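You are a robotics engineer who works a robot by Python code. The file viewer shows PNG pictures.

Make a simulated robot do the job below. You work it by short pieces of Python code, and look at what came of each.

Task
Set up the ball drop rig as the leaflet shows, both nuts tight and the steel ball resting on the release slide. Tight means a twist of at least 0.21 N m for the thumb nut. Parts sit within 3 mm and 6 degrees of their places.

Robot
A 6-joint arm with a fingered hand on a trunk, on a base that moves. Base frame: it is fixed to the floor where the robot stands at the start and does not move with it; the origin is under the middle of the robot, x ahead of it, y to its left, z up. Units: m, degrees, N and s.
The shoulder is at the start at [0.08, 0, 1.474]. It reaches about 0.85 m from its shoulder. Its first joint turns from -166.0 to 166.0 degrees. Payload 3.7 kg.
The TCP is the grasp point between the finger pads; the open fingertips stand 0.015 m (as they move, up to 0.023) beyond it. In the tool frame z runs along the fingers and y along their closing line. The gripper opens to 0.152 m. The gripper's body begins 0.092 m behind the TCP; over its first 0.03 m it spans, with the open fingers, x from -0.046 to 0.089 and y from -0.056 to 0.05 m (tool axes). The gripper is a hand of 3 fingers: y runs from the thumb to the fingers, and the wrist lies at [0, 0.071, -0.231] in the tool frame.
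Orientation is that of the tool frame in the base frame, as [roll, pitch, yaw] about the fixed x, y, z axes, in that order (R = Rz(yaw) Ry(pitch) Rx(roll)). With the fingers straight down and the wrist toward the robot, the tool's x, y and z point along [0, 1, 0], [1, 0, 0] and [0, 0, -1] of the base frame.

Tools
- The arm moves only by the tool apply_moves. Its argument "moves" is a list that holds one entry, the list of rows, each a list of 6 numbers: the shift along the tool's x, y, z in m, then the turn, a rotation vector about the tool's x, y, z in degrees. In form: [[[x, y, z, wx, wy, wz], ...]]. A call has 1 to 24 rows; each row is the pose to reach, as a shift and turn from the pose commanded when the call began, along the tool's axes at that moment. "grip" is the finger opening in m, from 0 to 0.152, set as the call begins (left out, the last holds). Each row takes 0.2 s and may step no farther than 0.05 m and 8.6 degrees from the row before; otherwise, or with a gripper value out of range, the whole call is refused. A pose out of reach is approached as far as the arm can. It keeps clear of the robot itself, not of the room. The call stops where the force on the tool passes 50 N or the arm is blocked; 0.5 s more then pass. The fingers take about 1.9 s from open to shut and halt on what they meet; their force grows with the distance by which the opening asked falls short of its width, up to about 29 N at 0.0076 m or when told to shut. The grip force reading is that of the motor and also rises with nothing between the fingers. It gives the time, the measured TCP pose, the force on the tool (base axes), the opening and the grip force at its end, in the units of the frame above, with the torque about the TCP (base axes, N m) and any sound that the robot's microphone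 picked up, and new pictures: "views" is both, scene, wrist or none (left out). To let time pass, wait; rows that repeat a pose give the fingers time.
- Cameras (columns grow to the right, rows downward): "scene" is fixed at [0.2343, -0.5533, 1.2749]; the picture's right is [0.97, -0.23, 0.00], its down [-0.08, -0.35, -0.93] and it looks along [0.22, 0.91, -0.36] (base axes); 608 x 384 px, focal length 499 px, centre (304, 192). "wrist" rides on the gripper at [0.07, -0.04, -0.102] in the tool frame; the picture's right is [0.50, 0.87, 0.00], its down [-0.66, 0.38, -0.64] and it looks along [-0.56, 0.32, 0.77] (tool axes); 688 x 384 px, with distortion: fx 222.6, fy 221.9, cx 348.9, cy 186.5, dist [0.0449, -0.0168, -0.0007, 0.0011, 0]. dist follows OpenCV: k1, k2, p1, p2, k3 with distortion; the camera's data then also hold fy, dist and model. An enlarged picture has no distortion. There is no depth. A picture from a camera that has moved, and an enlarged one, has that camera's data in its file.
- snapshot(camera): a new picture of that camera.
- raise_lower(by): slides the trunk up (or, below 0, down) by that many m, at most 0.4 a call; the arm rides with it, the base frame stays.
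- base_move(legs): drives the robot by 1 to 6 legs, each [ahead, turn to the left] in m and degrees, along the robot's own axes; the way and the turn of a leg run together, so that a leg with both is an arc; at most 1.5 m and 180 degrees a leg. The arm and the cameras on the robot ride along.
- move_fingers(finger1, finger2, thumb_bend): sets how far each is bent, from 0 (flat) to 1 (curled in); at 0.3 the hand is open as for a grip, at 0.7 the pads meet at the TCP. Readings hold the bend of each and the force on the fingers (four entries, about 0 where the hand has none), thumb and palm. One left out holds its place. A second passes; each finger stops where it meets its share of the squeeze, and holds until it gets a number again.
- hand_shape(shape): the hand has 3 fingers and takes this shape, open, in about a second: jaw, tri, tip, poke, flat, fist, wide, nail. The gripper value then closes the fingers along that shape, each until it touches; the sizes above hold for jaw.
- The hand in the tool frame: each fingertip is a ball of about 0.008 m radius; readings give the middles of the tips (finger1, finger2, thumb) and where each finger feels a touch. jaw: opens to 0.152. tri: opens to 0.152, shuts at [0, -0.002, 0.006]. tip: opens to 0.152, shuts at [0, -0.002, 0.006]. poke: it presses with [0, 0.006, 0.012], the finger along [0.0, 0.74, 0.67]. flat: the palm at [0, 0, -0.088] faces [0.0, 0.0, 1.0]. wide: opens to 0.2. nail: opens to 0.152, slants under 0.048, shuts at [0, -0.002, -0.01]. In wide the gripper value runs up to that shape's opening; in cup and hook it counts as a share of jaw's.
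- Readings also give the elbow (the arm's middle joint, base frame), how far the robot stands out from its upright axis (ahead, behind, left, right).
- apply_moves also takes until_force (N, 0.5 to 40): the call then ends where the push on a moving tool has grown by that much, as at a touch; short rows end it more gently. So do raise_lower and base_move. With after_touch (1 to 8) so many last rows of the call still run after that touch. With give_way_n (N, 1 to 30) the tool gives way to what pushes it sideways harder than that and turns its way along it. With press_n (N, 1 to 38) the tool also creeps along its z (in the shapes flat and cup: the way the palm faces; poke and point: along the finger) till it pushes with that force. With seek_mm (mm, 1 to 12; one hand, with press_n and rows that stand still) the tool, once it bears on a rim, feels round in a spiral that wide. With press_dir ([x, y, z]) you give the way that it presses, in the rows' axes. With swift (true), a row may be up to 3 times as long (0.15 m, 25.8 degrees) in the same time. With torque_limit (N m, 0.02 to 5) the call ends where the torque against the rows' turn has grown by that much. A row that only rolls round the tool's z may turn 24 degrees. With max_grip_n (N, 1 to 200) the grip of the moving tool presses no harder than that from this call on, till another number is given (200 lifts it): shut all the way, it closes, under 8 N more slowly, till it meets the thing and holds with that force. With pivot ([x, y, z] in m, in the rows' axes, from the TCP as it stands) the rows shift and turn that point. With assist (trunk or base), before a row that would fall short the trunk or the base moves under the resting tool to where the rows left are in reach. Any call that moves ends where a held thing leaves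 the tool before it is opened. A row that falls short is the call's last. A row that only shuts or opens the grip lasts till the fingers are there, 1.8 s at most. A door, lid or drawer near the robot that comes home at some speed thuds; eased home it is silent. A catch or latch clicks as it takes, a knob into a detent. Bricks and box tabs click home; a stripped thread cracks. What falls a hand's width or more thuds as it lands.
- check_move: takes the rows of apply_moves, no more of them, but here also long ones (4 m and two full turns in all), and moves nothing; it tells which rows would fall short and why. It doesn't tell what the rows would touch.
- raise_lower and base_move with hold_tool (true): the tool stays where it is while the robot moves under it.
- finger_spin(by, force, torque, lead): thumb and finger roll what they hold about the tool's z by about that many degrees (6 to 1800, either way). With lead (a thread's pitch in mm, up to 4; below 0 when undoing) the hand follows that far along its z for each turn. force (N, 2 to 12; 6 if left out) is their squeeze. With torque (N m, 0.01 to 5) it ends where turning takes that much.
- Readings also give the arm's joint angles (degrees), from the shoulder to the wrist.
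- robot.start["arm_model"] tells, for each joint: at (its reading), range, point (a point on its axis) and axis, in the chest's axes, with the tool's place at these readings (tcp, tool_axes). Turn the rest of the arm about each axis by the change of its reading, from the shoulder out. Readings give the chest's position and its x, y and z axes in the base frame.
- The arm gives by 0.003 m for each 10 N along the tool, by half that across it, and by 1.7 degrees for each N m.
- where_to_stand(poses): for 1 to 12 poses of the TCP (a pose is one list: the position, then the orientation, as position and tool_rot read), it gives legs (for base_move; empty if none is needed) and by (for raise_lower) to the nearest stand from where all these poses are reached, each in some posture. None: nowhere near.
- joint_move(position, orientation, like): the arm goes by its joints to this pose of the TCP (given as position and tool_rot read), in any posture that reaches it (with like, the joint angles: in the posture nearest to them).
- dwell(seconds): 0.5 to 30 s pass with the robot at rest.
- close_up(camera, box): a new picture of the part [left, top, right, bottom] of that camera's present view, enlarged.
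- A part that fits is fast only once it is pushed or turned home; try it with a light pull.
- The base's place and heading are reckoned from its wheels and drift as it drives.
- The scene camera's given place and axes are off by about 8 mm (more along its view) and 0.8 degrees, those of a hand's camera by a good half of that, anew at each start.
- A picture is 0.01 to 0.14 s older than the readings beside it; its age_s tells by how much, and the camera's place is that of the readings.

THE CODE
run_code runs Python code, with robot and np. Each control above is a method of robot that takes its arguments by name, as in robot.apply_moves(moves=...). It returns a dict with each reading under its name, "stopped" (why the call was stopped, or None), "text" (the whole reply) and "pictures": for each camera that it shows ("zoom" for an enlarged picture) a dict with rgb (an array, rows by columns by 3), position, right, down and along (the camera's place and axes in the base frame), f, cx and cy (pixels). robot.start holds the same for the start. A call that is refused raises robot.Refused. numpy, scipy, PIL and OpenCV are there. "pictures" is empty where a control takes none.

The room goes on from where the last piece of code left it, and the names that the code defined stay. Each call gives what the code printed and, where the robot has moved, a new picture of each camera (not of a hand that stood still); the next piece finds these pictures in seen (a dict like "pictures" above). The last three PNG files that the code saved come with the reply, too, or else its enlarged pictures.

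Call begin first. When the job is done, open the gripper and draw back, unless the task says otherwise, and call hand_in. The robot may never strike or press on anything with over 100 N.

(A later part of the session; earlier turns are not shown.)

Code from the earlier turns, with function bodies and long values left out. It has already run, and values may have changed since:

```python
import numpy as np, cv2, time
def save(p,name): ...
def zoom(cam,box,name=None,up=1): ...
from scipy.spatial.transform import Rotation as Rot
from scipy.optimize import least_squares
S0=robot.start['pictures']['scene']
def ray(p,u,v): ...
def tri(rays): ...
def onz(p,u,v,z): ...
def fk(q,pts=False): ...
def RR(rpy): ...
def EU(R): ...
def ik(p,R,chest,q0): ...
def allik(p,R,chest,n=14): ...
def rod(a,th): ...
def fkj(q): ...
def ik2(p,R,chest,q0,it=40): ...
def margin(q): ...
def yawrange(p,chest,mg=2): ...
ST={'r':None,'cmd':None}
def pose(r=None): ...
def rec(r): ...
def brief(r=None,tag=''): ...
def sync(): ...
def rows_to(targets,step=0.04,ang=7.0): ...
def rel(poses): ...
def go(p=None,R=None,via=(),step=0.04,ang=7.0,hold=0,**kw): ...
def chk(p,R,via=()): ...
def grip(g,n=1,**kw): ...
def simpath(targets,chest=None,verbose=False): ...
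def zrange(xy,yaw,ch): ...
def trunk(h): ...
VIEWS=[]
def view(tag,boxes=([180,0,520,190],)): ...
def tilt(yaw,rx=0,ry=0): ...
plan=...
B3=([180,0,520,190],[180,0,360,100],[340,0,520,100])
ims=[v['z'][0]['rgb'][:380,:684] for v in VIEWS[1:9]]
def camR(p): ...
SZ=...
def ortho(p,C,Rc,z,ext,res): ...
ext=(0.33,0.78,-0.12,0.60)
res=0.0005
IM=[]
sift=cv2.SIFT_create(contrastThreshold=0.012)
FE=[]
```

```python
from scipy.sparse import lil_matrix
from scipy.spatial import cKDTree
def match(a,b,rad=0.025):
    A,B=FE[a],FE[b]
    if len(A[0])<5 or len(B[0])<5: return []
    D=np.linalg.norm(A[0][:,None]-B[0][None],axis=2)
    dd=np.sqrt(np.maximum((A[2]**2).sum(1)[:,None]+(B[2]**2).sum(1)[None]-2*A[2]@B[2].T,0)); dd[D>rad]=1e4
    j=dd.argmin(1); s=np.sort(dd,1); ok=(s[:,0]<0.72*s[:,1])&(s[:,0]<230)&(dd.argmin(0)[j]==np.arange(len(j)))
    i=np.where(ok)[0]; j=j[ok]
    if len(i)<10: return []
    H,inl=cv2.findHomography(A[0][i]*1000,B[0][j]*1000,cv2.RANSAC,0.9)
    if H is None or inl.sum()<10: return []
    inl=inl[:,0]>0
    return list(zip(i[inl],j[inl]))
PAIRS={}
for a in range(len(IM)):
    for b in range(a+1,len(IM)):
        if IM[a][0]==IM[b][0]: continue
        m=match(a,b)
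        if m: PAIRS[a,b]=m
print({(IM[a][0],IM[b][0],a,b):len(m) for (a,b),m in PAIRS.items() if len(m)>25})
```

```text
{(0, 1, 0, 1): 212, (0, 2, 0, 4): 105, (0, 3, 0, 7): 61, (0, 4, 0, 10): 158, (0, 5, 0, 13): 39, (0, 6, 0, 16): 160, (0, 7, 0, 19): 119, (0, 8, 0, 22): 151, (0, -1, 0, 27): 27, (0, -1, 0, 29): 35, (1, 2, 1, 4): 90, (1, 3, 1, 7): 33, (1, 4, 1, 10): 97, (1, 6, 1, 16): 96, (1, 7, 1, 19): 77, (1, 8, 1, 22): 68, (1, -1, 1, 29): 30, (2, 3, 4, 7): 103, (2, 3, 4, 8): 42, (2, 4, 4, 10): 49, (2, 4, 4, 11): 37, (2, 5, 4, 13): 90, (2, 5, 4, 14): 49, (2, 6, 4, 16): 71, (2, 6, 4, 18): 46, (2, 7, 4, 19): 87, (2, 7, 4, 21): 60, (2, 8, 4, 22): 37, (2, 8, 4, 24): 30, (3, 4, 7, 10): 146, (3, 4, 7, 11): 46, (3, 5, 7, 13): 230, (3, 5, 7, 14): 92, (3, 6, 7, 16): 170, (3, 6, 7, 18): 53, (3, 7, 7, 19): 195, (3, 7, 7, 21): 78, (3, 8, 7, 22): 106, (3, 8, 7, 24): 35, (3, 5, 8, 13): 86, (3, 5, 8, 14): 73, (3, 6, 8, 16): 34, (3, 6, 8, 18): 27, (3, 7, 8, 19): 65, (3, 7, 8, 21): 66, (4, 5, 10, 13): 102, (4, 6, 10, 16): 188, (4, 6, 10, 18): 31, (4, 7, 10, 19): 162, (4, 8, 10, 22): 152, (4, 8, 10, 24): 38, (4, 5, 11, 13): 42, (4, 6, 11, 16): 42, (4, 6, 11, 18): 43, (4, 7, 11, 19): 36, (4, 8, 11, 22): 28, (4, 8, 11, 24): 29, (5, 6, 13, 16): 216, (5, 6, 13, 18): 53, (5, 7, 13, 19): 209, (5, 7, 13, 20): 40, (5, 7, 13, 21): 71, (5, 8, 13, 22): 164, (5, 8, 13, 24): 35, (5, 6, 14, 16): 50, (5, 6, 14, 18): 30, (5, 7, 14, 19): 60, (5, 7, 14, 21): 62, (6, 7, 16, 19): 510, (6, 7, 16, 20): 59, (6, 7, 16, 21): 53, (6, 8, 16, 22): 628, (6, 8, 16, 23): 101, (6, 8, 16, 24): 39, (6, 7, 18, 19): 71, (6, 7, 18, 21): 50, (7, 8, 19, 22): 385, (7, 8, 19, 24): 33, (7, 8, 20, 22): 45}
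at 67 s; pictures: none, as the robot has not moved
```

```python
TH=np.radians(9.8); EX=np.array([np.cos(TH),np.sin(TH),0]); EY=np.array([-np.sin(TH),np.cos(TH),0])
def tb(P): P=np.array(P); return np.stack([P[...,0]*EX[0]+P[...,1]*EX[1],P[...,0]*EY[0]+P[...,1]*EY[1]],-1)
print(tb([[0.3671,0.2661],[0.6953,0.3221],[0.4277,-0.0839],[0.4028,0.5097],[0.435,0.3267],[0.5401,0.3443],[0.3817,-0.0701]]))
def nrm(z,uv): return np.c_[(uv[:,0]+.5-z['cx'])/z['f'],(uv[:,1]+.5-z['cy'])/z['f'],np.ones(len(uv))]
IA=[];IB=[];DA=[];DB=[];PL=[]
for (a,b),m in PAIRS.items():
    m=np.array(m); t=tb(FE[a][0][m[:,0]])
    inmat=(t[:,0]>0.39)&(t[:,0]<0.755)&(t[:,1]>-0.17)&(t[:,1]<0.215)
    inrig=(t[:,0]>0.455)&(t[:,0]<0.61)&(t[:,1]>0.228)&(t[:,1]<0.46)
    pl=~inmat&~inrig&(t[:,0]>0.378)
    keep=t[:,0]>0.378
    IA+= [IM[a][0]]*keep.sum(); IB+=[IM[b][0]]*keep.sum()
    DA.append(nrm(IM[a][1],FE[a][1][m[:,0]])[keep]);DB.append(nrm(IM[b][1],FE[b][1][m[:,1]])[keep]);PL.append(pl[keep])
IA=np.array(IA);IB=np.array(IB);DA=np.vstack(DA);DB=np.vstack(DB);PL=np.concatenate(PL)
print(len(IA),PL.sum(),(IB==-1).sum(),((IB==-1)&PL).sum())
NV=len(VIEWS)
C0=np.array([v['z'][0]['position'] for v in VIEWS]+[S0['position']]);RC0=np.array([camR(v['z'][0]) for v in VIEWS]+[camR(S0)])
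PT0=np.array([pose(v['r'])[0] for v in VIEWS]);RT0=np.array([pose(v['r'])[1] for v in VIEWS])
HE_t=np.mean([RT0[i].T@(C0[i]-PT0[i]) for i in range(NV)],0);HE_R=Rot.from_matrix([RT0[i].T@RC0[i] for i in range(NV)]).mean().as_matrix()
def cams(x,mode):
    he=x[:6];d=x[7:].reshape(-1,6)
    if mode=='cam': Cb,Rb=C0[:NV],RC0[:NV]
    else: Cb,Rb=PT0+RT0@HE_t,RT0@HE_R
    C=np.vstack([Cb+Rb@he[:3],C0[NV:]])+d[:,:3]
    R=np.concatenate([Rb@Rot.from_rotvec(he[3:]).as_matrix(),RC0[NV:]])@Rot.from_rotvec(d[:,3:]).as_matrix()
    return C,R
def resid(x,mode,sp=0.0007,sr=0.0015):
    C,R=cams(x,mode); zt=x[6]
    da=np.einsum('nij,nj->ni',R[IA],DA);db=np.einsum('nij,nj->ni',R[IB],DB);ca=C[IA];cb=C[IB]
    n=np.cross(da,db);n/=np.linalg.norm(n,axis=1)[:,None]
    e1=((ca-cb)*n).sum(1)[~PL]
    pa=ca+da*((zt-ca[:,2])/da[:,2])[:,None];pb=cb+db*((zt-cb[:,2])/db[:,2])[:,None]
    e2=(pa-pb)[PL,:2].ravel()
    e=np.r_[e1,e2]/0.0003; e=np.sign(e)*np.sqrt(2*(np.sqrt(1+e**2)-1))
    d=x[7:].reshape(-1,6)
    return np.r_[e,(d[:NV,:3]/sp).ravel(),(d[:NV,3:]/sr).ravel(),d[NV,:3]/0.01,d[NV,3:]/0.015,x[:3]/0.005,x[3:6]/0.01]
SOL={}
for mode in('cam','tcp'):
    x0=np.zeros(7+6*(NV+1));x0[6]=0.817
    s=least_squares(resid,x0,args=(mode,),x_scale=1e-3);SOL[mode]=s.x
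    d=s.x[7:].reshape(-1,6)
    print(mode,'cost',s.cost,'rms',np.sqrt(np.mean(s.fun**2)),'he mm',s.x[:3]*1000,'deg',np.degrees(s.x[3:6]),'zt',s.x[6])
    print(np.c_[d[:,:3]*1000,np.degrees(d[:,3:])].round(2))
```

```text
[[ 0.407   0.1997]
 [ 0.74    0.1991]
 [ 0.4072 -0.1555]
 [ 0.4837  0.4337]
 [ 0.4843  0.2479]
 [ 0.5908  0.2473]
 [ 0.3642 -0.134 ]]
7942 3413 147 0
cam cost 1564.0531756945772 rms 0.523345735029888 he mm [ 2.3822  0.3369 11.6048] deg [ 0.4381  0.2443 -0.4551] zt 0.8077017234443465
[[  0.68   0.93  -1.62   0.02  -0.02  -0.08]
 [  0.29   1.78   0.36  -0.07  -0.07   0.  ]
 [ -0.93   0.25   0.73  -0.1    0.04  -0.05]
 [ -1.71  -0.61   0.67   0.08  -0.02  -0.07]
 [ -0.14   0.51   0.37  -0.04   0.04  -0.03]
 [  1.1   -0.24  -0.28   0.07   0.02   0.05]
 [  0.75  -2.41  -0.17   0.08  -0.01  -0.03]
 [ -0.62  -0.54  -0.05  -0.07  -0.05   0.1 ]
 [  0.47   0.21   0.13   0.04   0.08   0.09]
 [ 22.68  23.4  -26.48   0.64  -1.26  -0.01]]
tcp cost 1571.590056901765 rms 0.5246051724598964 he mm [0.7275 1.7615 9.8204] deg [ 0.4169  0.2386 -0.4579] zt 0.8098158354915086
[[  0.25   1.3    0.15   0.03   0.01   0.01]
 [  0.26   2.3    0.1   -0.13  -0.18   0.11]
 [ -0.7    0.52  -0.68  -0.01  -0.03  -0.07]
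 [ -0.85  -1.56  -0.74  -0.06  -0.14  -0.01]
 [ -0.2    1.09   1.62   0.03   0.03   0.08]
 [  0.77  -0.85   0.32   0.07   0.05   0.03]
 [  0.16  -2.16  -0.73   0.11   0.08  -0.07]
 [ -0.3   -0.97  -0.61  -0.05   0.08  -0.05]
 [  0.51   0.21   0.69   0.02   0.1   -0.05]
 [ 21.98  24.63 -24.43   0.67  -1.26   0.  ]]
at 67 s; pictures: none, as the robot has not moved
```

```python
def resid(x,mode,sp=0.0007,sr=0.0015):
    C,R=cams(x,mode); zt=x[6]
    da=np.einsum('nij,nj->ni',R[IA],DA);db=np.einsum('nij,nj->ni',R[IB],DB);ca=C[IA];cb=C[IB]
    da/=np.linalg.norm(da,axis=1)[:,None];db/=np.linalg.norm(db,axis=1)[:,None]
    bl=ca-cb;bl/=np.linalg.norm(bl,axis=1)[:,None]
    na=np.cross(bl,da);nb=np.cross(bl,db)
    e1=((na*db).sum(1)/np.sqrt((na**2).sum(1)+(nb**2).sum(1)))[~PL]
    ta=(zt-ca[:,2])/da[:,2];tb_=(zt-cb[:,2])/db[:,2]
    pa=ca+da*ta[:,None];pb=cb+db*tb_[:,None]
    e2=((pa-pb)/np.sqrt(ta**2+tb_**2)[:,None])[PL,:2].ravel()
    e=np.r_[e1,e2]/0.0007; e=np.sign(e)*np.sqrt(2*(np.sqrt(1+e**2)-1))*0.4
    d=x[7:].reshape(-1,6)
    return np.r_[e,(d[:NV,:3]/sp).ravel(),(d[:NV,3:]/sr).ravel(),d[NV,:3]/0.01,d[NV,3:]/0.015,x[:3]/0.005,x[3:6]/0.01]
for mode in('cam','tcp'):
    x0=np.zeros(7+6*(NV+1));x0[6]=0.817
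    s=least_squares(resid,x0,args=(mode,),x_scale=1e-3);SOL[mode]=s.x
    d=s.x[7:].reshape(-1,6)
    cov=np.linalg.inv(s.jac.T@s.jac)
    print(mode,'cost',s.cost,'rms',np.sqrt(np.mean(s.fun**2)),'he mm',s.x[:3]*1000,'deg',np.degrees(s.x[3:6]),'zt',s.x[6],'sd',np.sqrt(np.diag(cov))[:7]*1000)
    print(np.c_[d[:,:3]*1000,np.degrees(d[:,3:])].round(2))
```

```text
cam cost 218.01037929734244 rms 0.19538963307083698 he mm [ 2.5337 -2.3238 10.764 ] deg [ 0.4219  0.2704 -0.4933] zt 0.8017959905468396 sd [0.9084 1.5132 1.8497 0.9835 1.766  2.1003 2.3799]
[[ 0.11 -0.47 -0.84  0.01  0.05 -0.04]
 [ 0.2   0.19  0.15 -0.03 -0.02  0.01]
 [-0.3  -0.1   0.41 -0.05  0.05 -0.04]
 [-0.56 -0.2   0.41  0.04 -0.   -0.06]
 [ 0.47 -0.32 -0.04 -0.02  0.04 -0.02]
 [ 0.29  0.33 -0.72  0.04 -0.    0.04]
 [ 0.43 -0.27  0.15  0.06 -0.04 -0.04]
 [-0.31  0.08  0.33 -0.04 -0.08  0.08]
 [-0.36  0.75  0.18 -0.01  0.01  0.06]
 [ 3.27  0.91 -4.87 -0.06 -0.35 -0.27]]
tcp cost 221.96792529140842 rms 0.19715511251976608 he mm [ 1.0178 -0.976   8.9845] deg [ 0.3682  0.2401 -0.4875] zt 0.8037337216033138 sd [0.9103 1.5152 1.854  0.9872 1.7658 2.0995 2.3858]
[[-0.06 -0.41  0.62 -0.03  0.05 -0.  ]
 [ 0.05  0.7  -0.11 -0.06 -0.11  0.1 ]
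 [-0.05  0.21 -0.93  0.04  0.01 -0.03]
 [-0.05 -0.98 -0.75 -0.03 -0.07  0.04]
 [ 0.48  0.26  0.99  0.03  0.01  0.07]
 [-0.06 -0.19 -0.07  0.03  0.04  0.03]
 [-0.01 -0.06 -0.41  0.08  0.03 -0.08]
 [-0.01 -0.33 -0.16 -0.01  0.03 -0.07]
 [-0.3   0.78  0.84 -0.03  0.01 -0.07]
 [ 2.8   2.5  -4.05  0.03 -0.36 -0.25]]
at 67 s; pictures: none, as the robot has not moved
```

```python
def TB(a,b,z): return EX*a+EY*b+np.array([0,0,z])
P=TB(0.415,0.27,0.98)
print(P,simpath([(P,-10),(TB(0.415,0.27,0.80),-10)]))
r=go(P,-10,grip=0.012); brief()
r=go(TB(0.415,0.27,0.85)); brief()
r=go(TB(0.415,0.27,0.805),step=0.003,until_force=2.0); brief(); print(r['text'])
```

```text
[0.363  0.3367 0.98  ] (np.float64(20.6), (array([0.363, 0.337, 0.98 ]), array([-44.,  19.,   0., 105.,  22., -90., 151.])), array([-44.,  15.,   0.,  72.,  27., -55., 135.]))
 p [0.3636 0.3366 0.9789] rot [179.9, 0.2, -9.9] F [0.5, -0.7, -0.4] T [0.0, 0.03, 0.01] op 0.105 gf 0.0 stop: None
 p [0.3628 0.336  0.8499] rot [179.9, 0.1, -9.9] F [-0.1, -0.8, 0.1] T [-0.02, 0.02, 0.0] op 0.0171 gf 0.1 stop: None
  [go] stopped in row 13: the force on the tool changed by as much as was asked; the commanded pose now lies on the row's line, as far along as the tool got []
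 p [0.3615 0.3377 0.8149] rot [180.0, 0.1, -9.9] F [-0.3, -0.2, 0.9] T [0.0, 0.01, 0.04] op 0.0108 gf 0.1 stop: stopped in row 13: the force on the tool changed by as much as was asked; the commanded pose now lies on the row's line, as far along as the tool got
time: 72.4
position: [0.3615, 0.3377, 0.8149]
tool_rot: [180.0, 0.1, -9.9]
wrist_force: [-0.3, -0.2, 0.9]
wrist_torque: [0.0, 0.01, 0.04]
opening: 0.0108
grasp_force: 0.1
shape: jaw
bend: [0.67, 0.67, 0.67]
finger forces: [0.0, 0.0, 0.1, 0.1, 0.4, 0.1]
fingertips: [[0.0117, 0.0068, 0.0058], [-0.012, 0.0065, 0.0058], [-0.0003, -0.0143, 0.0059]]
touch: [-, -, [0.0003, -0.0161, 0.0155]]
joint angles: [-44.6, 14.2, 0.0, 76.5, 26.0, -59.1, 137.2]
elbow: [0.1649, 0.0837, 1.0772]
joints allow a turn about the tool's z of: [20.0, -110.0]
trunk travel left (down, up): [-0.761, 0.079]
robot x, y, heading: [-0.0018, 0.0031, -0.0]
stands out: [0.465, 0.268, 0.398, 0.304]
chest position: [-0.0009, 0.0012, 1.4017]
chest axes: [[1.0, 0.0, 0.0], [0.0, 1.0, -0.0002], [0.0, 0.0002, 1.0]]
stopped in row 13: the force on the tool changed by as much as was asked; the commanded pose now lies on the row's line, as far along as the tool got
at 72 s; pictures: scene, wrist
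```

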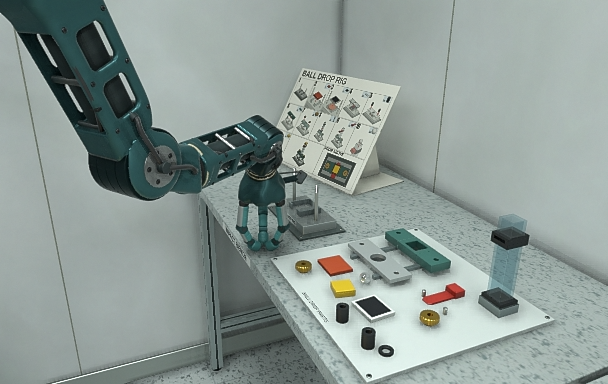

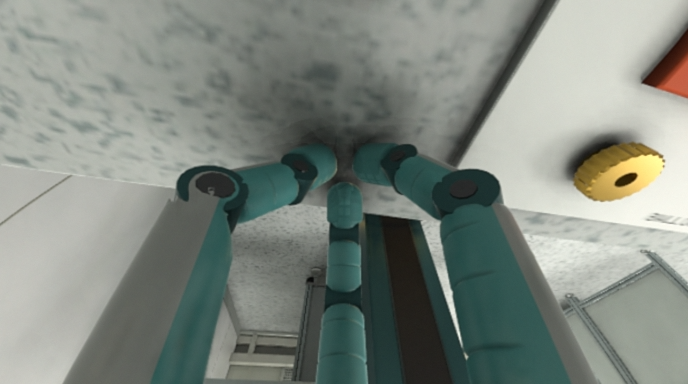

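```python
r=go(TB(0.415,0.27,0.99)); brief()
def resid2(x,mode): return np.r_[resid(x,mode),(x[6]-0.7998)/0.0005]
for mode in('cam','tcp'):
    s=least_squares(resid2,SOL[mode],args=(mode,),x_scale=1e-3);SOL[mode]=s.x
    d=s.x[7:].reshape(-1,6)
    cov=np.linalg.inv(s.jac.T@s.jac)
    print(mode,'cost',s.cost,'he mm',s.x[:3]*1000,'deg',np.degrees(s.x[3:6]),'zt',s.x[6],'sd',np.sqrt(np.diag(cov))[:7]*1000)
    print(np.c_[d[:,:3]*1000,np.degrees(d[:,3:])].round(2))
print(HE_t, HE_t+HE_R@SOL['tcp'][:3], HE_t+HE_R@SOL['cam'][:3])
for k in range(4):
    r=rec(robot.dwell(seconds=0.5)); w=robot.snapshot(camera='wrist')['pictures']['wrist']; print(r['position'],r['tool_rot'],w['position'],r['fingertips'][0])
```

```text
p [0.3632 0.3333 0.9899] rot [-180.0, 0.0, -9.8] F [0.3, -0.3, 0.3] T [0.02, 0.04, -0.01] op 0.0107 gf 0.0 stop: None
cam cost 218.34537147576407 he mm [ 2.6612 -3.4103 12.0075] deg [ 0.4211  0.2558 -0.4738] zt 0.7998838264557694 sd [0.8949 0.734  1.0625 0.9834 1.7374 2.0581 0.4893]
[[ 0.1  -0.49 -0.83  0.01  0.05 -0.04]
 [ 0.21  0.15  0.12 -0.03 -0.02  0.01]
 [-0.23 -0.14  0.39 -0.05  0.05 -0.04]
 [-0.46 -0.18  0.4   0.04 -0.   -0.06]
 [ 0.49 -0.31 -0.07 -0.02  0.04 -0.02]
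 [-0.03  0.39 -0.81  0.03 -0.    0.04]
 [ 0.53 -0.13  0.15  0.06 -0.04 -0.04]
 [-0.28  0.15  0.33 -0.03 -0.08  0.08]
 [-0.34  0.55  0.18 -0.    0.01  0.06]
 [ 3.13  0.64 -5.44 -0.13 -0.35 -0.27]]
tcp cost 223.26247137899142 he mm [ 1.2731 -3.1144 11.4363] deg [ 0.3668  0.211  -0.4485] zt 0.7999643800117722 sd [0.8966 0.7356 1.0622 0.9873 1.736  2.0555 0.4894]
[[-0.08 -0.46  0.64 -0.03  0.06 -0.  ]
 [ 0.06  0.62 -0.17 -0.06 -0.1   0.1 ]
 [ 0.11  0.14 -0.97  0.05  0.01 -0.03]
 [ 0.13 -0.94 -0.79 -0.03 -0.07  0.04]
 [ 0.52  0.27  0.93  0.03  0.01  0.07]
 [-0.69 -0.07 -0.24  0.    0.04  0.03]
 [ 0.18  0.22 -0.39  0.08  0.02 -0.08]
 [ 0.04 -0.18 -0.15 -0.    0.02 -0.07]
 [-0.27  0.38  0.84 -0.03  0.02 -0.07]
 [ 2.51  1.97 -5.17 -0.11 -0.35 -0.25]]
[ 0.0695 -0.0402 -0.1036] [ 0.0658 -0.0366 -0.0928] [ 0.0664 -0.0353 -0.0922]
[0.3632, 0.3334, 0.9898] [179.9, 0.1, -9.8] [0.4382 0.3615 1.0935] [0.0117, 0.0068, 0.0058]
[0.3632, 0.3334, 0.9898] [-180.0, 0.1, -9.8] [0.4382 0.3615 1.0934] [0.0117, 0.0068, 0.0058]
[0.3632, 0.3334, 0.9897] [-180.0, 0.1, -9.8] [0.4382 0.3615 1.0933] [0.0117, 0.0068, 0.0058]
[0.3632, 0.3334, 0.9897] [179.9, 0.1, -9.8] [0.4382 0.3615 1.0933] [0.0117, 0.0068, 0.0058]
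at 76 s; pictures: scene, wrist
```

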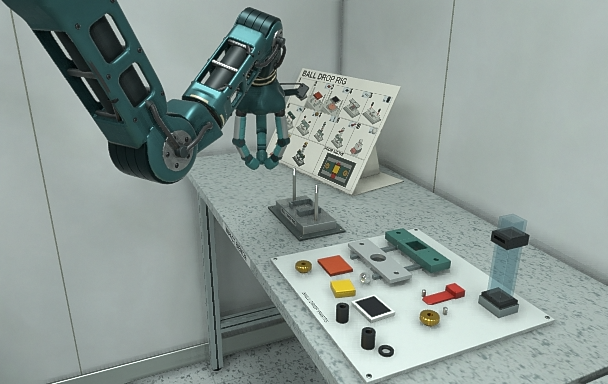

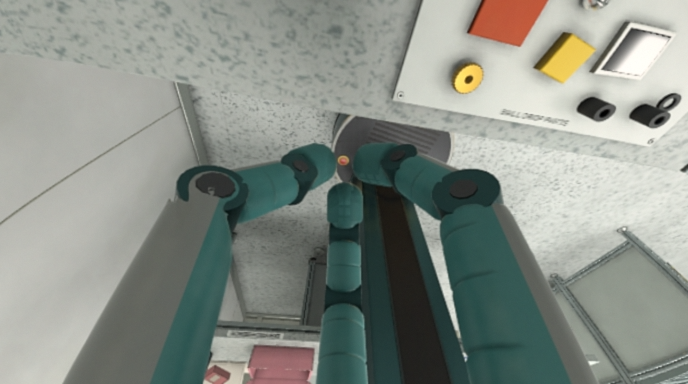

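```python
DA0=DA.copy();DB0=DB.copy()
def resid3(x,mode):
    global DA,DB
    DA=DA0.copy();DB=DB0.copy()
    DA[:,:2]*=1+x[-2]; DB[IB>=0,:2]*=1+x[-2]; DB[IB<0,:2]*=1+x[-1]
    return np.r_[resid2(x[:-2],mode),x[-2:]/0.03]
s=least_squares(resid3,np.r_[SOL['cam'],0,0],args=('cam',),x_scale=1e-3);cov=np.linalg.inv(s.jac.T@s.jac)
print('cost',s.cost,s.x[:3]*1000,np.degrees(s.x[3:6]),s.x[-2:],np.sqrt(np.diag(cov))[-2:])
DA=DA0;DB=DB0
he=SOL['cam'][:6]
CT=HE_t+HE_R@he[:3]; CR=HE_R@Rot.from_rotvec(he[3:]).as_matrix()
def drawtips(w,r,ct,cr,col,im,up):
    K=np.array([[w['f'],0,w['cx']],[0,w['fy'],w['cy']],[0,0,1.]])
    for t in r['fingertips']:
        c=cr.T@(np.array(t)-ct); d=np.linalg.norm(c); n=c/d; a=np.cross(n,[0,1,0]);a/=np.linalg.norm(a);b=np.cross(n,a)
        rho=0.0095
        P=np.array([c+rho*(a*np.cos(k)+b*np.sin(k)) for k in np.linspace(0,6.28,40)])
        uv=cv2.projectPoints(P,np.zeros(3),np.zeros(3),K,np.array(w['dist']))[0][:,0]
        cv2.polylines(im,[np.round(uv*up).astype(np.int32)],True,col,1)
v=VIEWS[6];im=cv2.resize(v['raw']['rgb'],None,fx=2,fy=2,interpolation=cv2.INTER_CUBIC)
drawtips(v['raw'],v['r'],HE_t,HE_R,(255,0,0),im,2);drawtips(v['raw'],v['r'],CT,CR,(255,255,0),im,2);save(im,'a.png')
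im=cv2.resize(w['rgb'],None,fx=5,fy=5,interpolation=cv2.INTER_CUBIC)
drawtips(w,r,HE_t,HE_R,(255,0,0),im,5);drawtips(w,r,CT,CR,(255,255,0),im,5);save(im[600:1250,1300:2200],'b.png')
```

```text
cost 217.83471533788224 [ 2.6629 -3.4386 11.8747] [ 0.4149  0.2479 -0.4748] [-0.001  -0.0118] [0.0012 0.0155]
at 76 s; pictures: a.png, b.png
```

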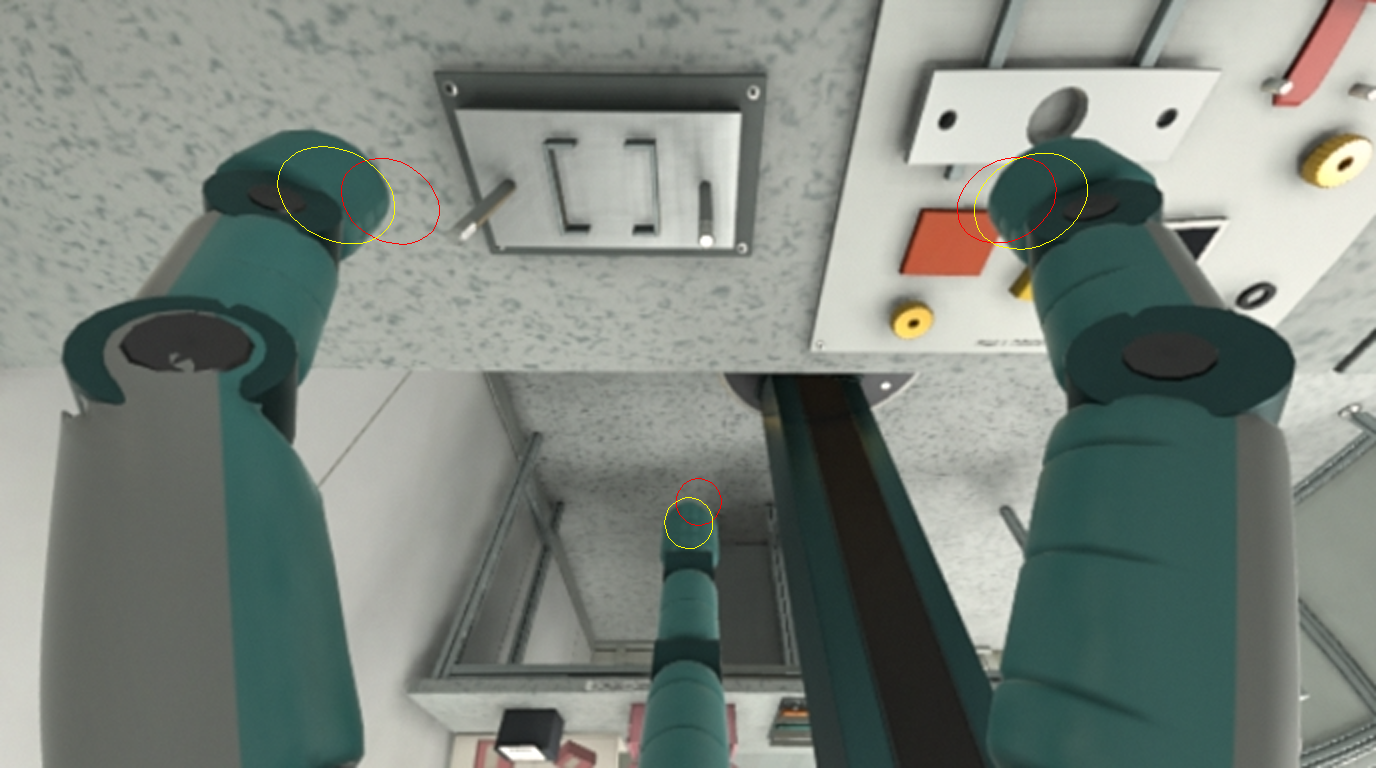

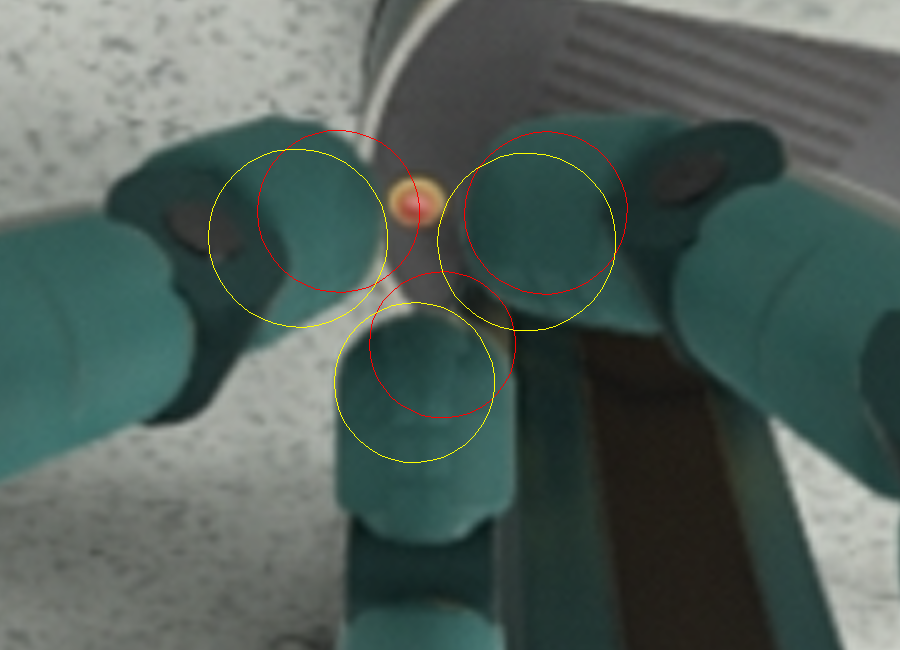

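```python
def resid4(x):
    ct=HE_t+HE_R@x[:3]; cr=HE_R@Rot.from_rotvec(x[3:6]).as_matrix(); e=[]
    for P,u in (([0,0,0.006],345.3),([-0.073,0.0421,0.006],344.6)):
        c=cr.T@(np.array(P)-ct); e.append((c[0]/c[2]*222.6+348.9-u)/0.6)
    return np.r_[resid2(x,'cam'),e]
s=least_squares(resid4,SOL['cam'],x_scale=1e-3); X=s.x; print(s.cost,X[:3]*1000,np.degrees(X[3:6]),s.fun[-2:])
he=X[:6]; CT=HE_t+HE_R@he[:3]; CR=HE_R@Rot.from_rotvec(he[3:]).as_matrix()
Cs,Rs=cams(X,'cam'); SC,SR=Cs[-1],Rs[-1]
class Cam:
    def __init__(s,z,C,R,r=None): s.z=z;s.C=np.array(C);s.R=R;s.rgb=z['rgb'];s.r=r
    def ray(s,u,v):
        d=s.R@np.array([(u-s.z['cx'])/s.z['f'],(v-s.z['cy'])/s.z['f'],1]); return s.C,d/np.linalg.norm(d)
    def onz(s,u,v,z):
        o,d=s.ray(u,v); return o+d*(z-o[2])/d[2]
    def proj(s,P):
        Q=(np.array(P,float)-s.C)@s.R; return np.stack([Q[...,0]/Q[...,2]*s.z['f']+s.z['cx'],Q[...,1]/Q[...,2]*s.z['f']+s.z['cy']],-1)
def toolpose(z,r=None):
    # best estimate of the TCP pose from the camera's place and the TCP reading
    Rt=camR(z)@HE_R.T; pt=np.array(z['position'])-Rt@HE_t
    p2,R2=pose(r); Rm=Rot.from_matrix([Rt,R2]).mean([.7,.3]).as_matrix()
    return .7*pt+.3*p2,Rm
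def wcam(z,r=None):
    p,R=toolpose(z,r); c=Cam(z,p+R@CT,R@CR,r or ST['r']); c.tp=p; c.tR=R; return c
def scam(z): return Cam(z,SC,SR)
VC=[[Cam(z,Cs[i],Rs[i]) for z in v['z']] for i,v in enumerate(VIEWS)]
def orthoT(c,z,a0,a1,b0,b1,res=0.0002,grid=0.01):
    # picture: up = +a (away from the robot), left = +b
    A=np.arange(a1,a0,-res)-res/2;B=np.arange(b1,b0,-res)-res/2
    BB,AA=np.meshgrid(B,A); P=AA[...,None]*EX+BB[...,None]*EY+[0,0,z]
    uv=c.proj(P)-0.5
    im=cv2.remap(c.rgb,uv[...,0].astype(np.float32),uv[...,1].astype(np.float32),cv2.INTER_CUBIC)
    if grid:
        for a in np.arange(np.ceil(a0/grid)*grid,a1,grid):
            y=int(round((a1-a)/res)); cv2.line(im,(0,y),(8,y),(255,0,0),1); cv2.putText(im,'%d'%round(a*1000),(10,y+4),0,0.35,(255,0,0),1)
        for b in np.arange(np.ceil(b0/grid)*grid,b1,grid):
            x=int(round((b1-b)/res)); cv2.line(im,(x,0),(x,8),(255,0,0),1); cv2.putText(im,'%d'%round(b*1000),(x-10,20),0,0.35,(255,0,0),1)
    return im
a=orthoT(VC[6][0],0.83,0.48,0.62,0.24,0.48,0.00025); b=orthoT(scam(SZ[0]),0.83,0.48,0.62,0.24,0.48,0.00025)
save(np.vstack([a,b]),'a.png')
```

```text
219.28199113473326 [ 1.7097 -3.4179 11.9921] [ 0.418   0.2966 -0.5256] [-0.7236  0.4674]
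at 76 s; pictures: a.png
```

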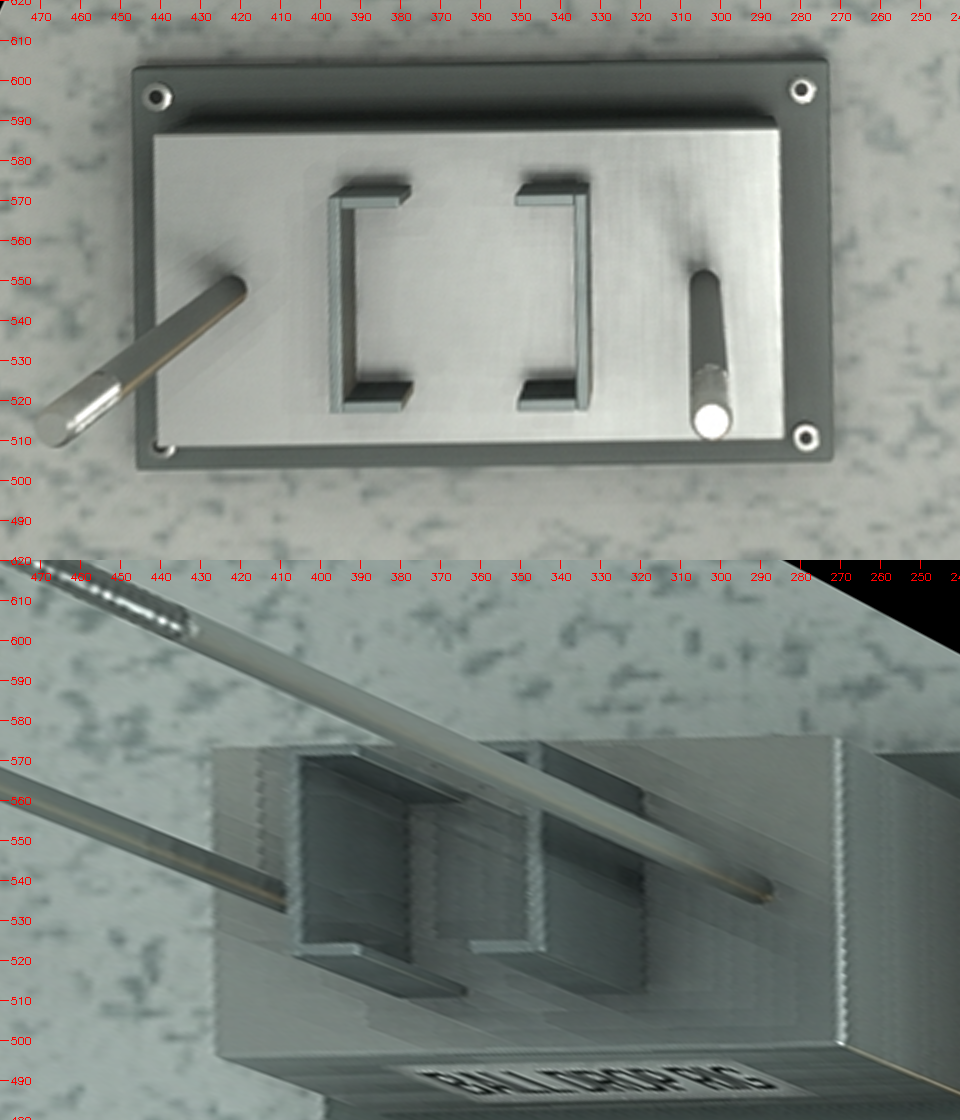

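```python
TH=np.radians(10.5); EX=np.array([np.cos(TH),np.sin(TH),0]); EY=np.array([-np.sin(TH),np.cos(TH),0])
def T3(P): P=np.array(P); return np.r_[tb(P),P[2]]
def wz(box,name=None,up=1): return wcam(zoom('wrist',box,name,up))
def sz(box,name=None,up=1): return scam(zoom('scene',box,name,up))
def fullcam():
    w=robot.snapshot(camera='wrist')['pictures']['wrist']; return w,wcam(w)
def wbox(P,size):
    # wrist box about a point; size = width in raw pixels
    w,c=fullcam(); Q=c.R.T@(np.array(P)-c.C)
    K=np.array([[w['f'],0,w['cx']],[0,w['fy'],w['cy']],[0,0,1.]])
    u,v=cv2.projectPoints(Q[None],np.zeros(3),np.zeros(3),K,np.array(w['dist']))[0][0,0]
    h=size*384/688; u=np.clip(u,size/2,688-size/2); v=np.clip(v,h/2,384-h/2)
    return [u-size/2,v-h/2,u+size/2,v+h/2]
def wat(P,size=120,name=None,up=1): return wz(wbox(P,size),name,up)
def sat(P,size=102,name=None,up=1):
    u,v=Cam(S0,SC,SR).proj(P); h=size*384/608; u=np.clip(u,size/2,608-size/2); v=np.clip(v,h/2,384-h/2)
    return sz([u-size/2,v-h/2,u+size/2,v+h/2],name,up)
RIG=np.array([0.477,0.451,0.825]); print(T3(RIG))
plan=[(RIG+[0,0,0.135],-19.5),(RIG+[0.04,-0.05,0.135],15),(RIG+[-0.04,0.04,0.135],-15)]
print(simpath([([0.45,0.42,0.99],-15)]+plan))
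go([0.45,0.42,0.99],-15,grip=0.152)
RV=[]
for p,y in plan:
    r=go(p,y); brief(); rec(robot.dwell(seconds=0.5))
    RV.append([wz([180,0,520,190]),wat(RIG,150)])
save(np.vstack([np.hstack([a.rgb[:380,:684],b.rgb[:380,:684]]) for a,b in RV]),'a.png')
```

```text
[0.5512 0.3565 0.825 ]
(np.float64(19.9), (array([0.437, 0.491, 0.96 ]), array([-51.,  48.,   0.,  47.,  18., -59., 152.])), array([-51.,  48.,   0.,  47.,  18., -59., 152.]))
 p [0.4775 0.4496 0.9611] rot [180.0, -0.2, -19.6] F [-0.1, 0.3, 0.3] T [0.0, 0.04, -0.01] op 0.1505 gf 0.1 stop: None
 p [0.5172 0.3994 0.9617] rot [-180.0, -0.4, 15.1] F [0.4, -0.1, 0.7] T [0.01, 0.01, 0.02] op 0.1505 gf 0.0 stop: None
 p [0.4369 0.4897 0.9616] rot [-179.7, 0.0, -15.2] F [-0.8, 0.1, 0.3] T [-0.01, -0.02, 0.02] op 0.1505 gf 0.1 stop: None
at 83 s; pictures: scene, wrist, a.png
```

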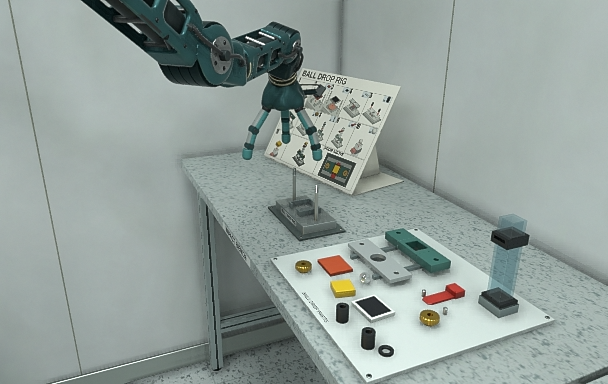

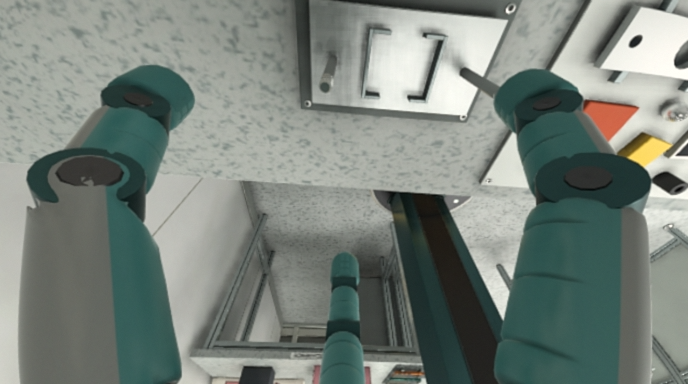

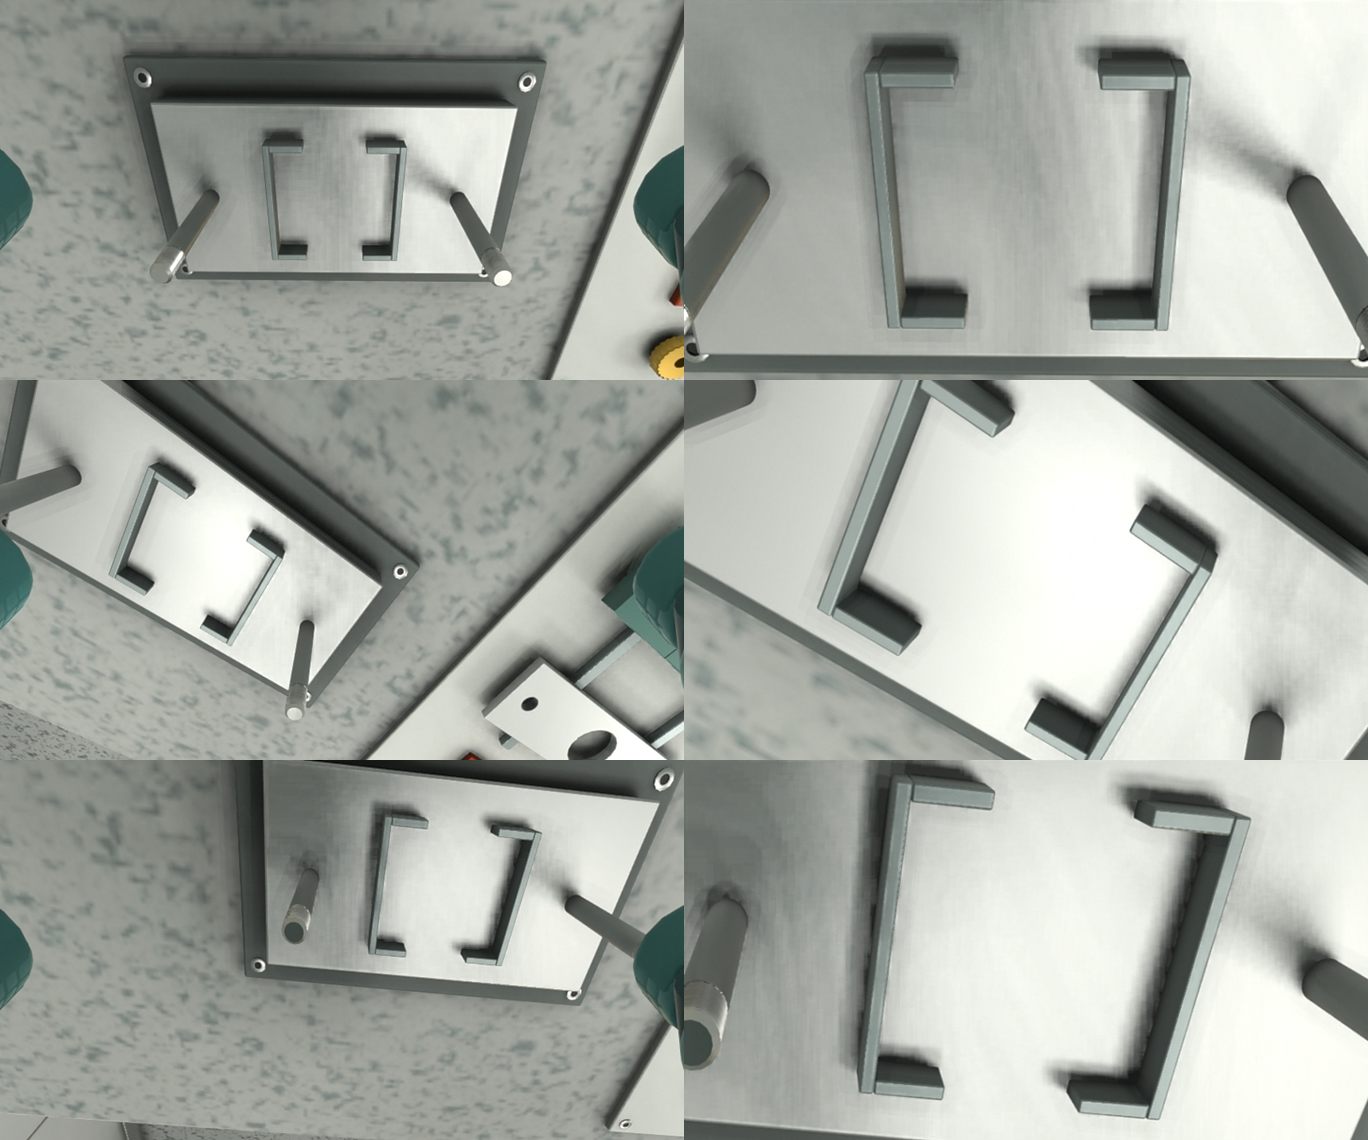

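```python
def T(*obs):
    X,e=tri([c.ray(u,v) for c,u,v in obs]); return T3(X).round(4),(np.array(e)*1000).round(2)
a,b,c=[x[0] for x in RV]; a2,b2,c2=[x[1] for x in RV]
print('screwFR',T((a,528,82),(b,401,192),(c,665,19)))
print('studR',T((a,503,278),(b,294,334)))
print('studL',T((a,162,272),(c,294,172)))
print('blockFR',T((a,518,107),(b,382,205),(c,659,43)))
print('wall NL outer top',T((a2,888-684,328),(b2,818-684,608-380),(c2,859-684,1092-760)))
print('wall FR outer top',T((a2,1190-684,75),(b2,1212-684,572-380),(c2,1250-684,819-760)))
print('wall NR outer top',T((a2,1168-684,331),(c2,1159-684,1119-760)))
print('wall FL outer top',T((a2,865-684,72),(c2,894-684,780-760)))
sr=sat(RIG+[0,0,0.025],128,'a.png',2)
```

```text
screwFR (array([0.5983, 0.2685, 0.8053]), array([0.26, 0.55, 0.54]))
studR (array([0.5536, 0.298 , 0.9106]), array([0.18, 0.18]))
studL (array([0.5502, 0.418 , 0.9015]), array([0.18, 0.18]))
blockFR (array([0.5908, 0.2767, 0.8226]), array([0.55, 0.39, 0.16]))
wall NL outer top (array([0.5243, 0.3885, 0.8359]), array([0.1 , 0.38, 0.3 ]))
wall FR outer top (array([0.5772, 0.3254, 0.8359]), array([0.25, 0.44, 0.31]))
wall NR outer top (array([0.5242, 0.3252, 0.8354]), array([0.27, 0.27]))
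wall FL outer top (array([0.5771, 0.3888, 0.8333]), array([0.29, 0.29]))
at 83 s; pictures: a.png
```

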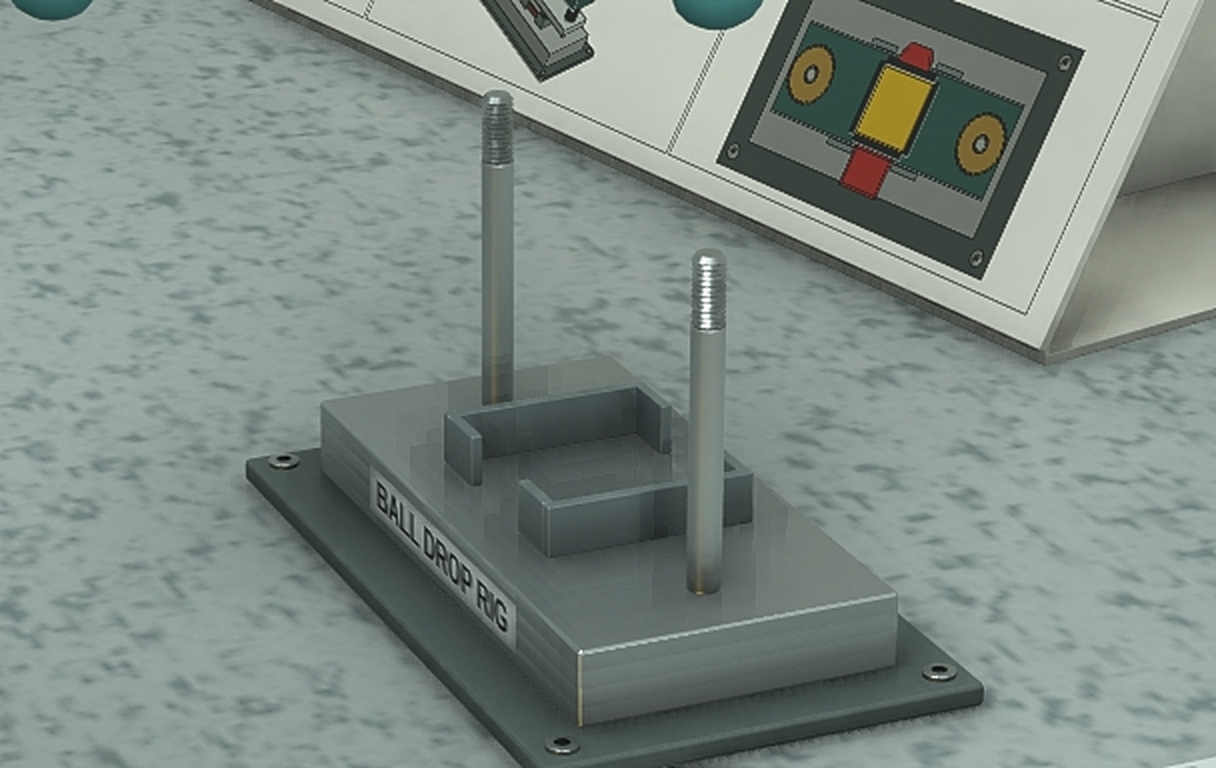

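```python
def gray(im): return cv2.cvtColor(im,cv2.COLOR_RGB2GRAY).astype(np.float32)
def inimg(c,P,m=6):
    uv=c.proj(P); h,w=c.rgb.shape[:2]; return (uv[...,0]>m).all() and (uv[...,0]<w-m).all() and (uv[...,1]>m).all() and (uv[...,1]<h-m).all()
def patchoff(c1,c2,a,b,z=0.7998,h=0.016,s=0.006,res=0.0004):
    P=np.array([TB(a+i*(h+s),b+j*(h+s),z) for i in(-1,1) for j in(-1,1)])
    if not(inimg(c1,P) and inimg(c2,P)): return None
    g1=gray(orthoT(c1,z,a-h,a+h,b-h,b+h,res,0));g2=gray(orthoT(c2,z,a-h-s,a+h+s,b-h-s,b+h+s,res,0))
    f=lambda g:cv2.GaussianBlur(g,(0,0),2.0)-cv2.GaussianBlur(g,(0,0),12)
    m=cv2.matchTemplate(f(g2),f(g1),cv2.TM_CCOEFF_NORMED); _,mx,_,(x,y)=cv2.minMaxLoc(m)
    if mx<0.75 or not(0<x<m.shape[1]-1 and 0<y<m.shape[0]-1): return None
    dx=0.5*(m[y,x-1]-m[y,x+1])/(m[y,x-1]-2*m[y,x]+m[y,x+1]);dy=0.5*(m[y-1,x]-m[y+1,x])/(m[y-1,x]-2*m[y,x]+m[y+1,x])
    return s-(y+dy)*res, s-(x+dx)*res, mx
SZ2=[scam(z) for z in SZ]+[sr,sat(TB(0.43,0.3,0.8),128),sat(TB(0.66,0.28,0.8),128),sat(TB(0.385,0.0,0.8),128),sat(TB(0.44,0.5,0.8),128)]
WC=[v[0] for v in VC]
OBS=[]
for a in np.arange(0.39,0.8,0.025):
    for b in np.arange(-0.25,0.6,0.025):
        if 0.385<a<0.79 and -0.19<b<0.225: continue
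        if 0.48<a<0.66 and 0.24<b<0.53: continue
        for sc in SZ2:
            o=[patchoff(sc,w,a,b) for w in WC]; o=[x for x in o if x]
            if o:
                m=np.median(o,0); OBS.append((sc,sc.proj(TB(a,b,0.7998)),TB(a+m[0],b+m[1],0.7998),a,b,m[0],m[1],len(o)))
print(len(OBS))
for o in OBS[::6]: print(np.round(o[3:5],3),np.round(np.array(o[5:7])*1000,1),o[7])
```

```text
139
[0.39  0.275] [3.5 2.8] 1
[0.39 0.35] [3.9 3.1] 2
[0.39  0.425] [4.3 3.7] 1
[0.39 0.5 ] [4.8 4.1] 1
[0.415 0.275] [3.  2.5] 4
[0.415 0.325] [3.3 2.9] 3
[0.415 0.35 ] [3.5 3.1] 3
[0.415 0.4  ] [4.  3.3] 2
[0.415 0.45 ] [4.4 3.6] 2
[0.415 0.5  ] [4.9 4. ] 2
[0.44 0.25] [3.  2.3] 6
[0.44 0.3 ] [3.4 2.7] 3
[0.44 0.35] [3.8 3.1] 3
[0.44  0.375] [4.1 3.3] 3
[0.44  0.425] [4.5 3.5] 2
[0.44  0.475] [5.  3.9] 2
[0.44  0.525] [5.4 4.2] 2
[0.465 0.275] [3.5 2.6] 4
[0.465 0.325] [3.9 2.9] 3
[0.465 0.35 ] [4.1 3.1] 3
[0.465 0.4  ] [4.6 3.5] 3
[0.465 0.425] [4.7 3.5] 2
[0.465 0.475] [5.2 4. ] 2
[0.465 0.525] [5.6 4.3] 2
at 83 s; pictures: 167_zoom.png, 168_zoom.png, 169_zoom.png
```

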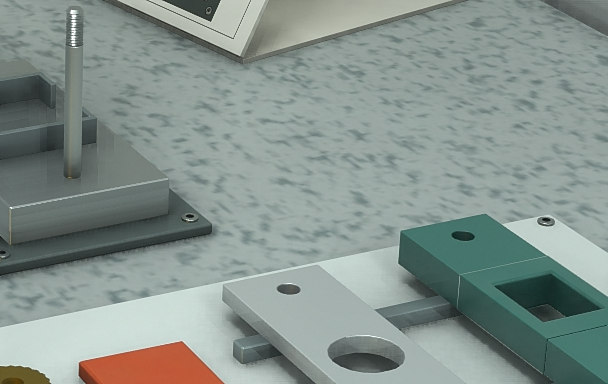

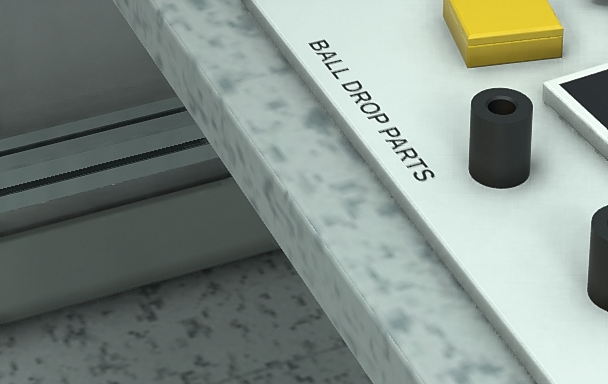

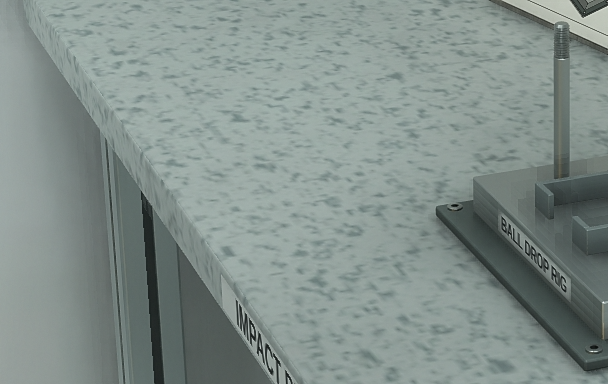

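```python
sel=IB==-1
def sres(x,C1=SC.copy(),R1=SR.copy()):
    C=C1+x[:3];R=R1@Rot.from_rotvec(x[3:]).as_matrix();e=[]
    for sc,uv,P,*_ in OBS:
        Q=(P-C)@R; e+=[(Q[0]/Q[2]-(uv[0]-sc.z['cx'])/sc.z['f'])/0.0003,(Q[1]/Q[2]-(uv[1]-sc.z['cy'])/sc.z['f'])/0.0003]
    da=np.einsum('nij,nj->ni',Rs[IA[sel]],DA[sel]);db=DB[sel]@R.T
    n=np.cross(da,db);n/=np.linalg.norm(n,axis=1)[:,None]
    return np.r_[e,((Cs[IA[sel]]-C)*n).sum(1)/0.0004,(C-S0['position'])/0.01]
s=least_squares(sres,np.zeros(6),loss='soft_l1',x_scale=1e-3); print(s.x[:3]*1000,np.degrees(s.x[3:]),np.median(np.abs(s.fun[:2*len(OBS)])),np.median(np.abs(s.fun[2*len(OBS):])))
SC=SC+s.x[:3];SR=SR@Rot.from_rotvec(s.x[3:]).as_matrix(); print(SC-S0['position'],np.degrees(Rot.from_matrix(camR(S0).T@SR).as_rotvec()))
sr=scam(sr.z)
a,b,c=[x[0] for x in RV]
print('screwFR',T((a,528,82),(b,401,192),(c,665,19),(sr,939/2,670/2)))
print('screwNR',T((c,574,235),(sr,562/2,743/2)))
print('screwNL',T((c,259,205),(sr,283/2,459/2)))
print('studR',T((a,503,278),(b,294,334),(sr,709/2,253/2)))
print('studL',T((a,162,272),(c,294,172),(sr,498/2,94/2)))
print('blockFR',T((a,518,107),(b,382,205),(c,659,43),(sr,897/2,594/2)))
print('wall NL outer top',T((a2,888-684,328),(b2,818-684,608-380),(c2,859-684,1092-760),(sr,444/2,414/2)))
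print('wall NR outer top',T((a2,1168-684,331),(c2,1159-684,1119-760),(sr,551/2,507/2)))
save(np.vstack([orthoT(a2,0.836,0.51,0.59,0.28,0.43,0.00015),orthoT(c2,0.836,0.51,0.59,0.28,0.43,0.00015)]),'a.png')
```

```text
[-6.8015 -0.6463 -0.3059] [ 0.1606  0.4851 -0.0339] 0.11396199462279194 0.25208062236990386
[-0.0036  0.     -0.0056] [ 0.0486  0.1181 -0.3116]
screwFR (array([0.5981, 0.2695, 0.8072]), array([0.76, 0.59, 0.71, 1.29]))
screwNR (array([0.5033, 0.2698, 0.8072]), array([0.09, 0.09]))
screwNL (array([0.5038, 0.4443, 0.807 ]), array([0.54, 0.54]))
studR (array([0.5506, 0.2965, 0.9059]), array([0.69, 0.13, 0.58]))
studL (array([0.5513, 0.4174, 0.9052]), array([1.07, 0.3 , 0.8 ]))
blockFR (array([0.5907, 0.2774, 0.8242]), array([0.96, 0.25, 0.21, 1.07]))
wall NL outer top (array([0.5246, 0.3884, 0.8369]), array([0.28, 0.38, 0.36, 0.43]))
wall NR outer top (array([0.525 , 0.3257, 0.8376]), array([0.44, 0.39, 0.15]))
at 83 s; pictures: a.png
```

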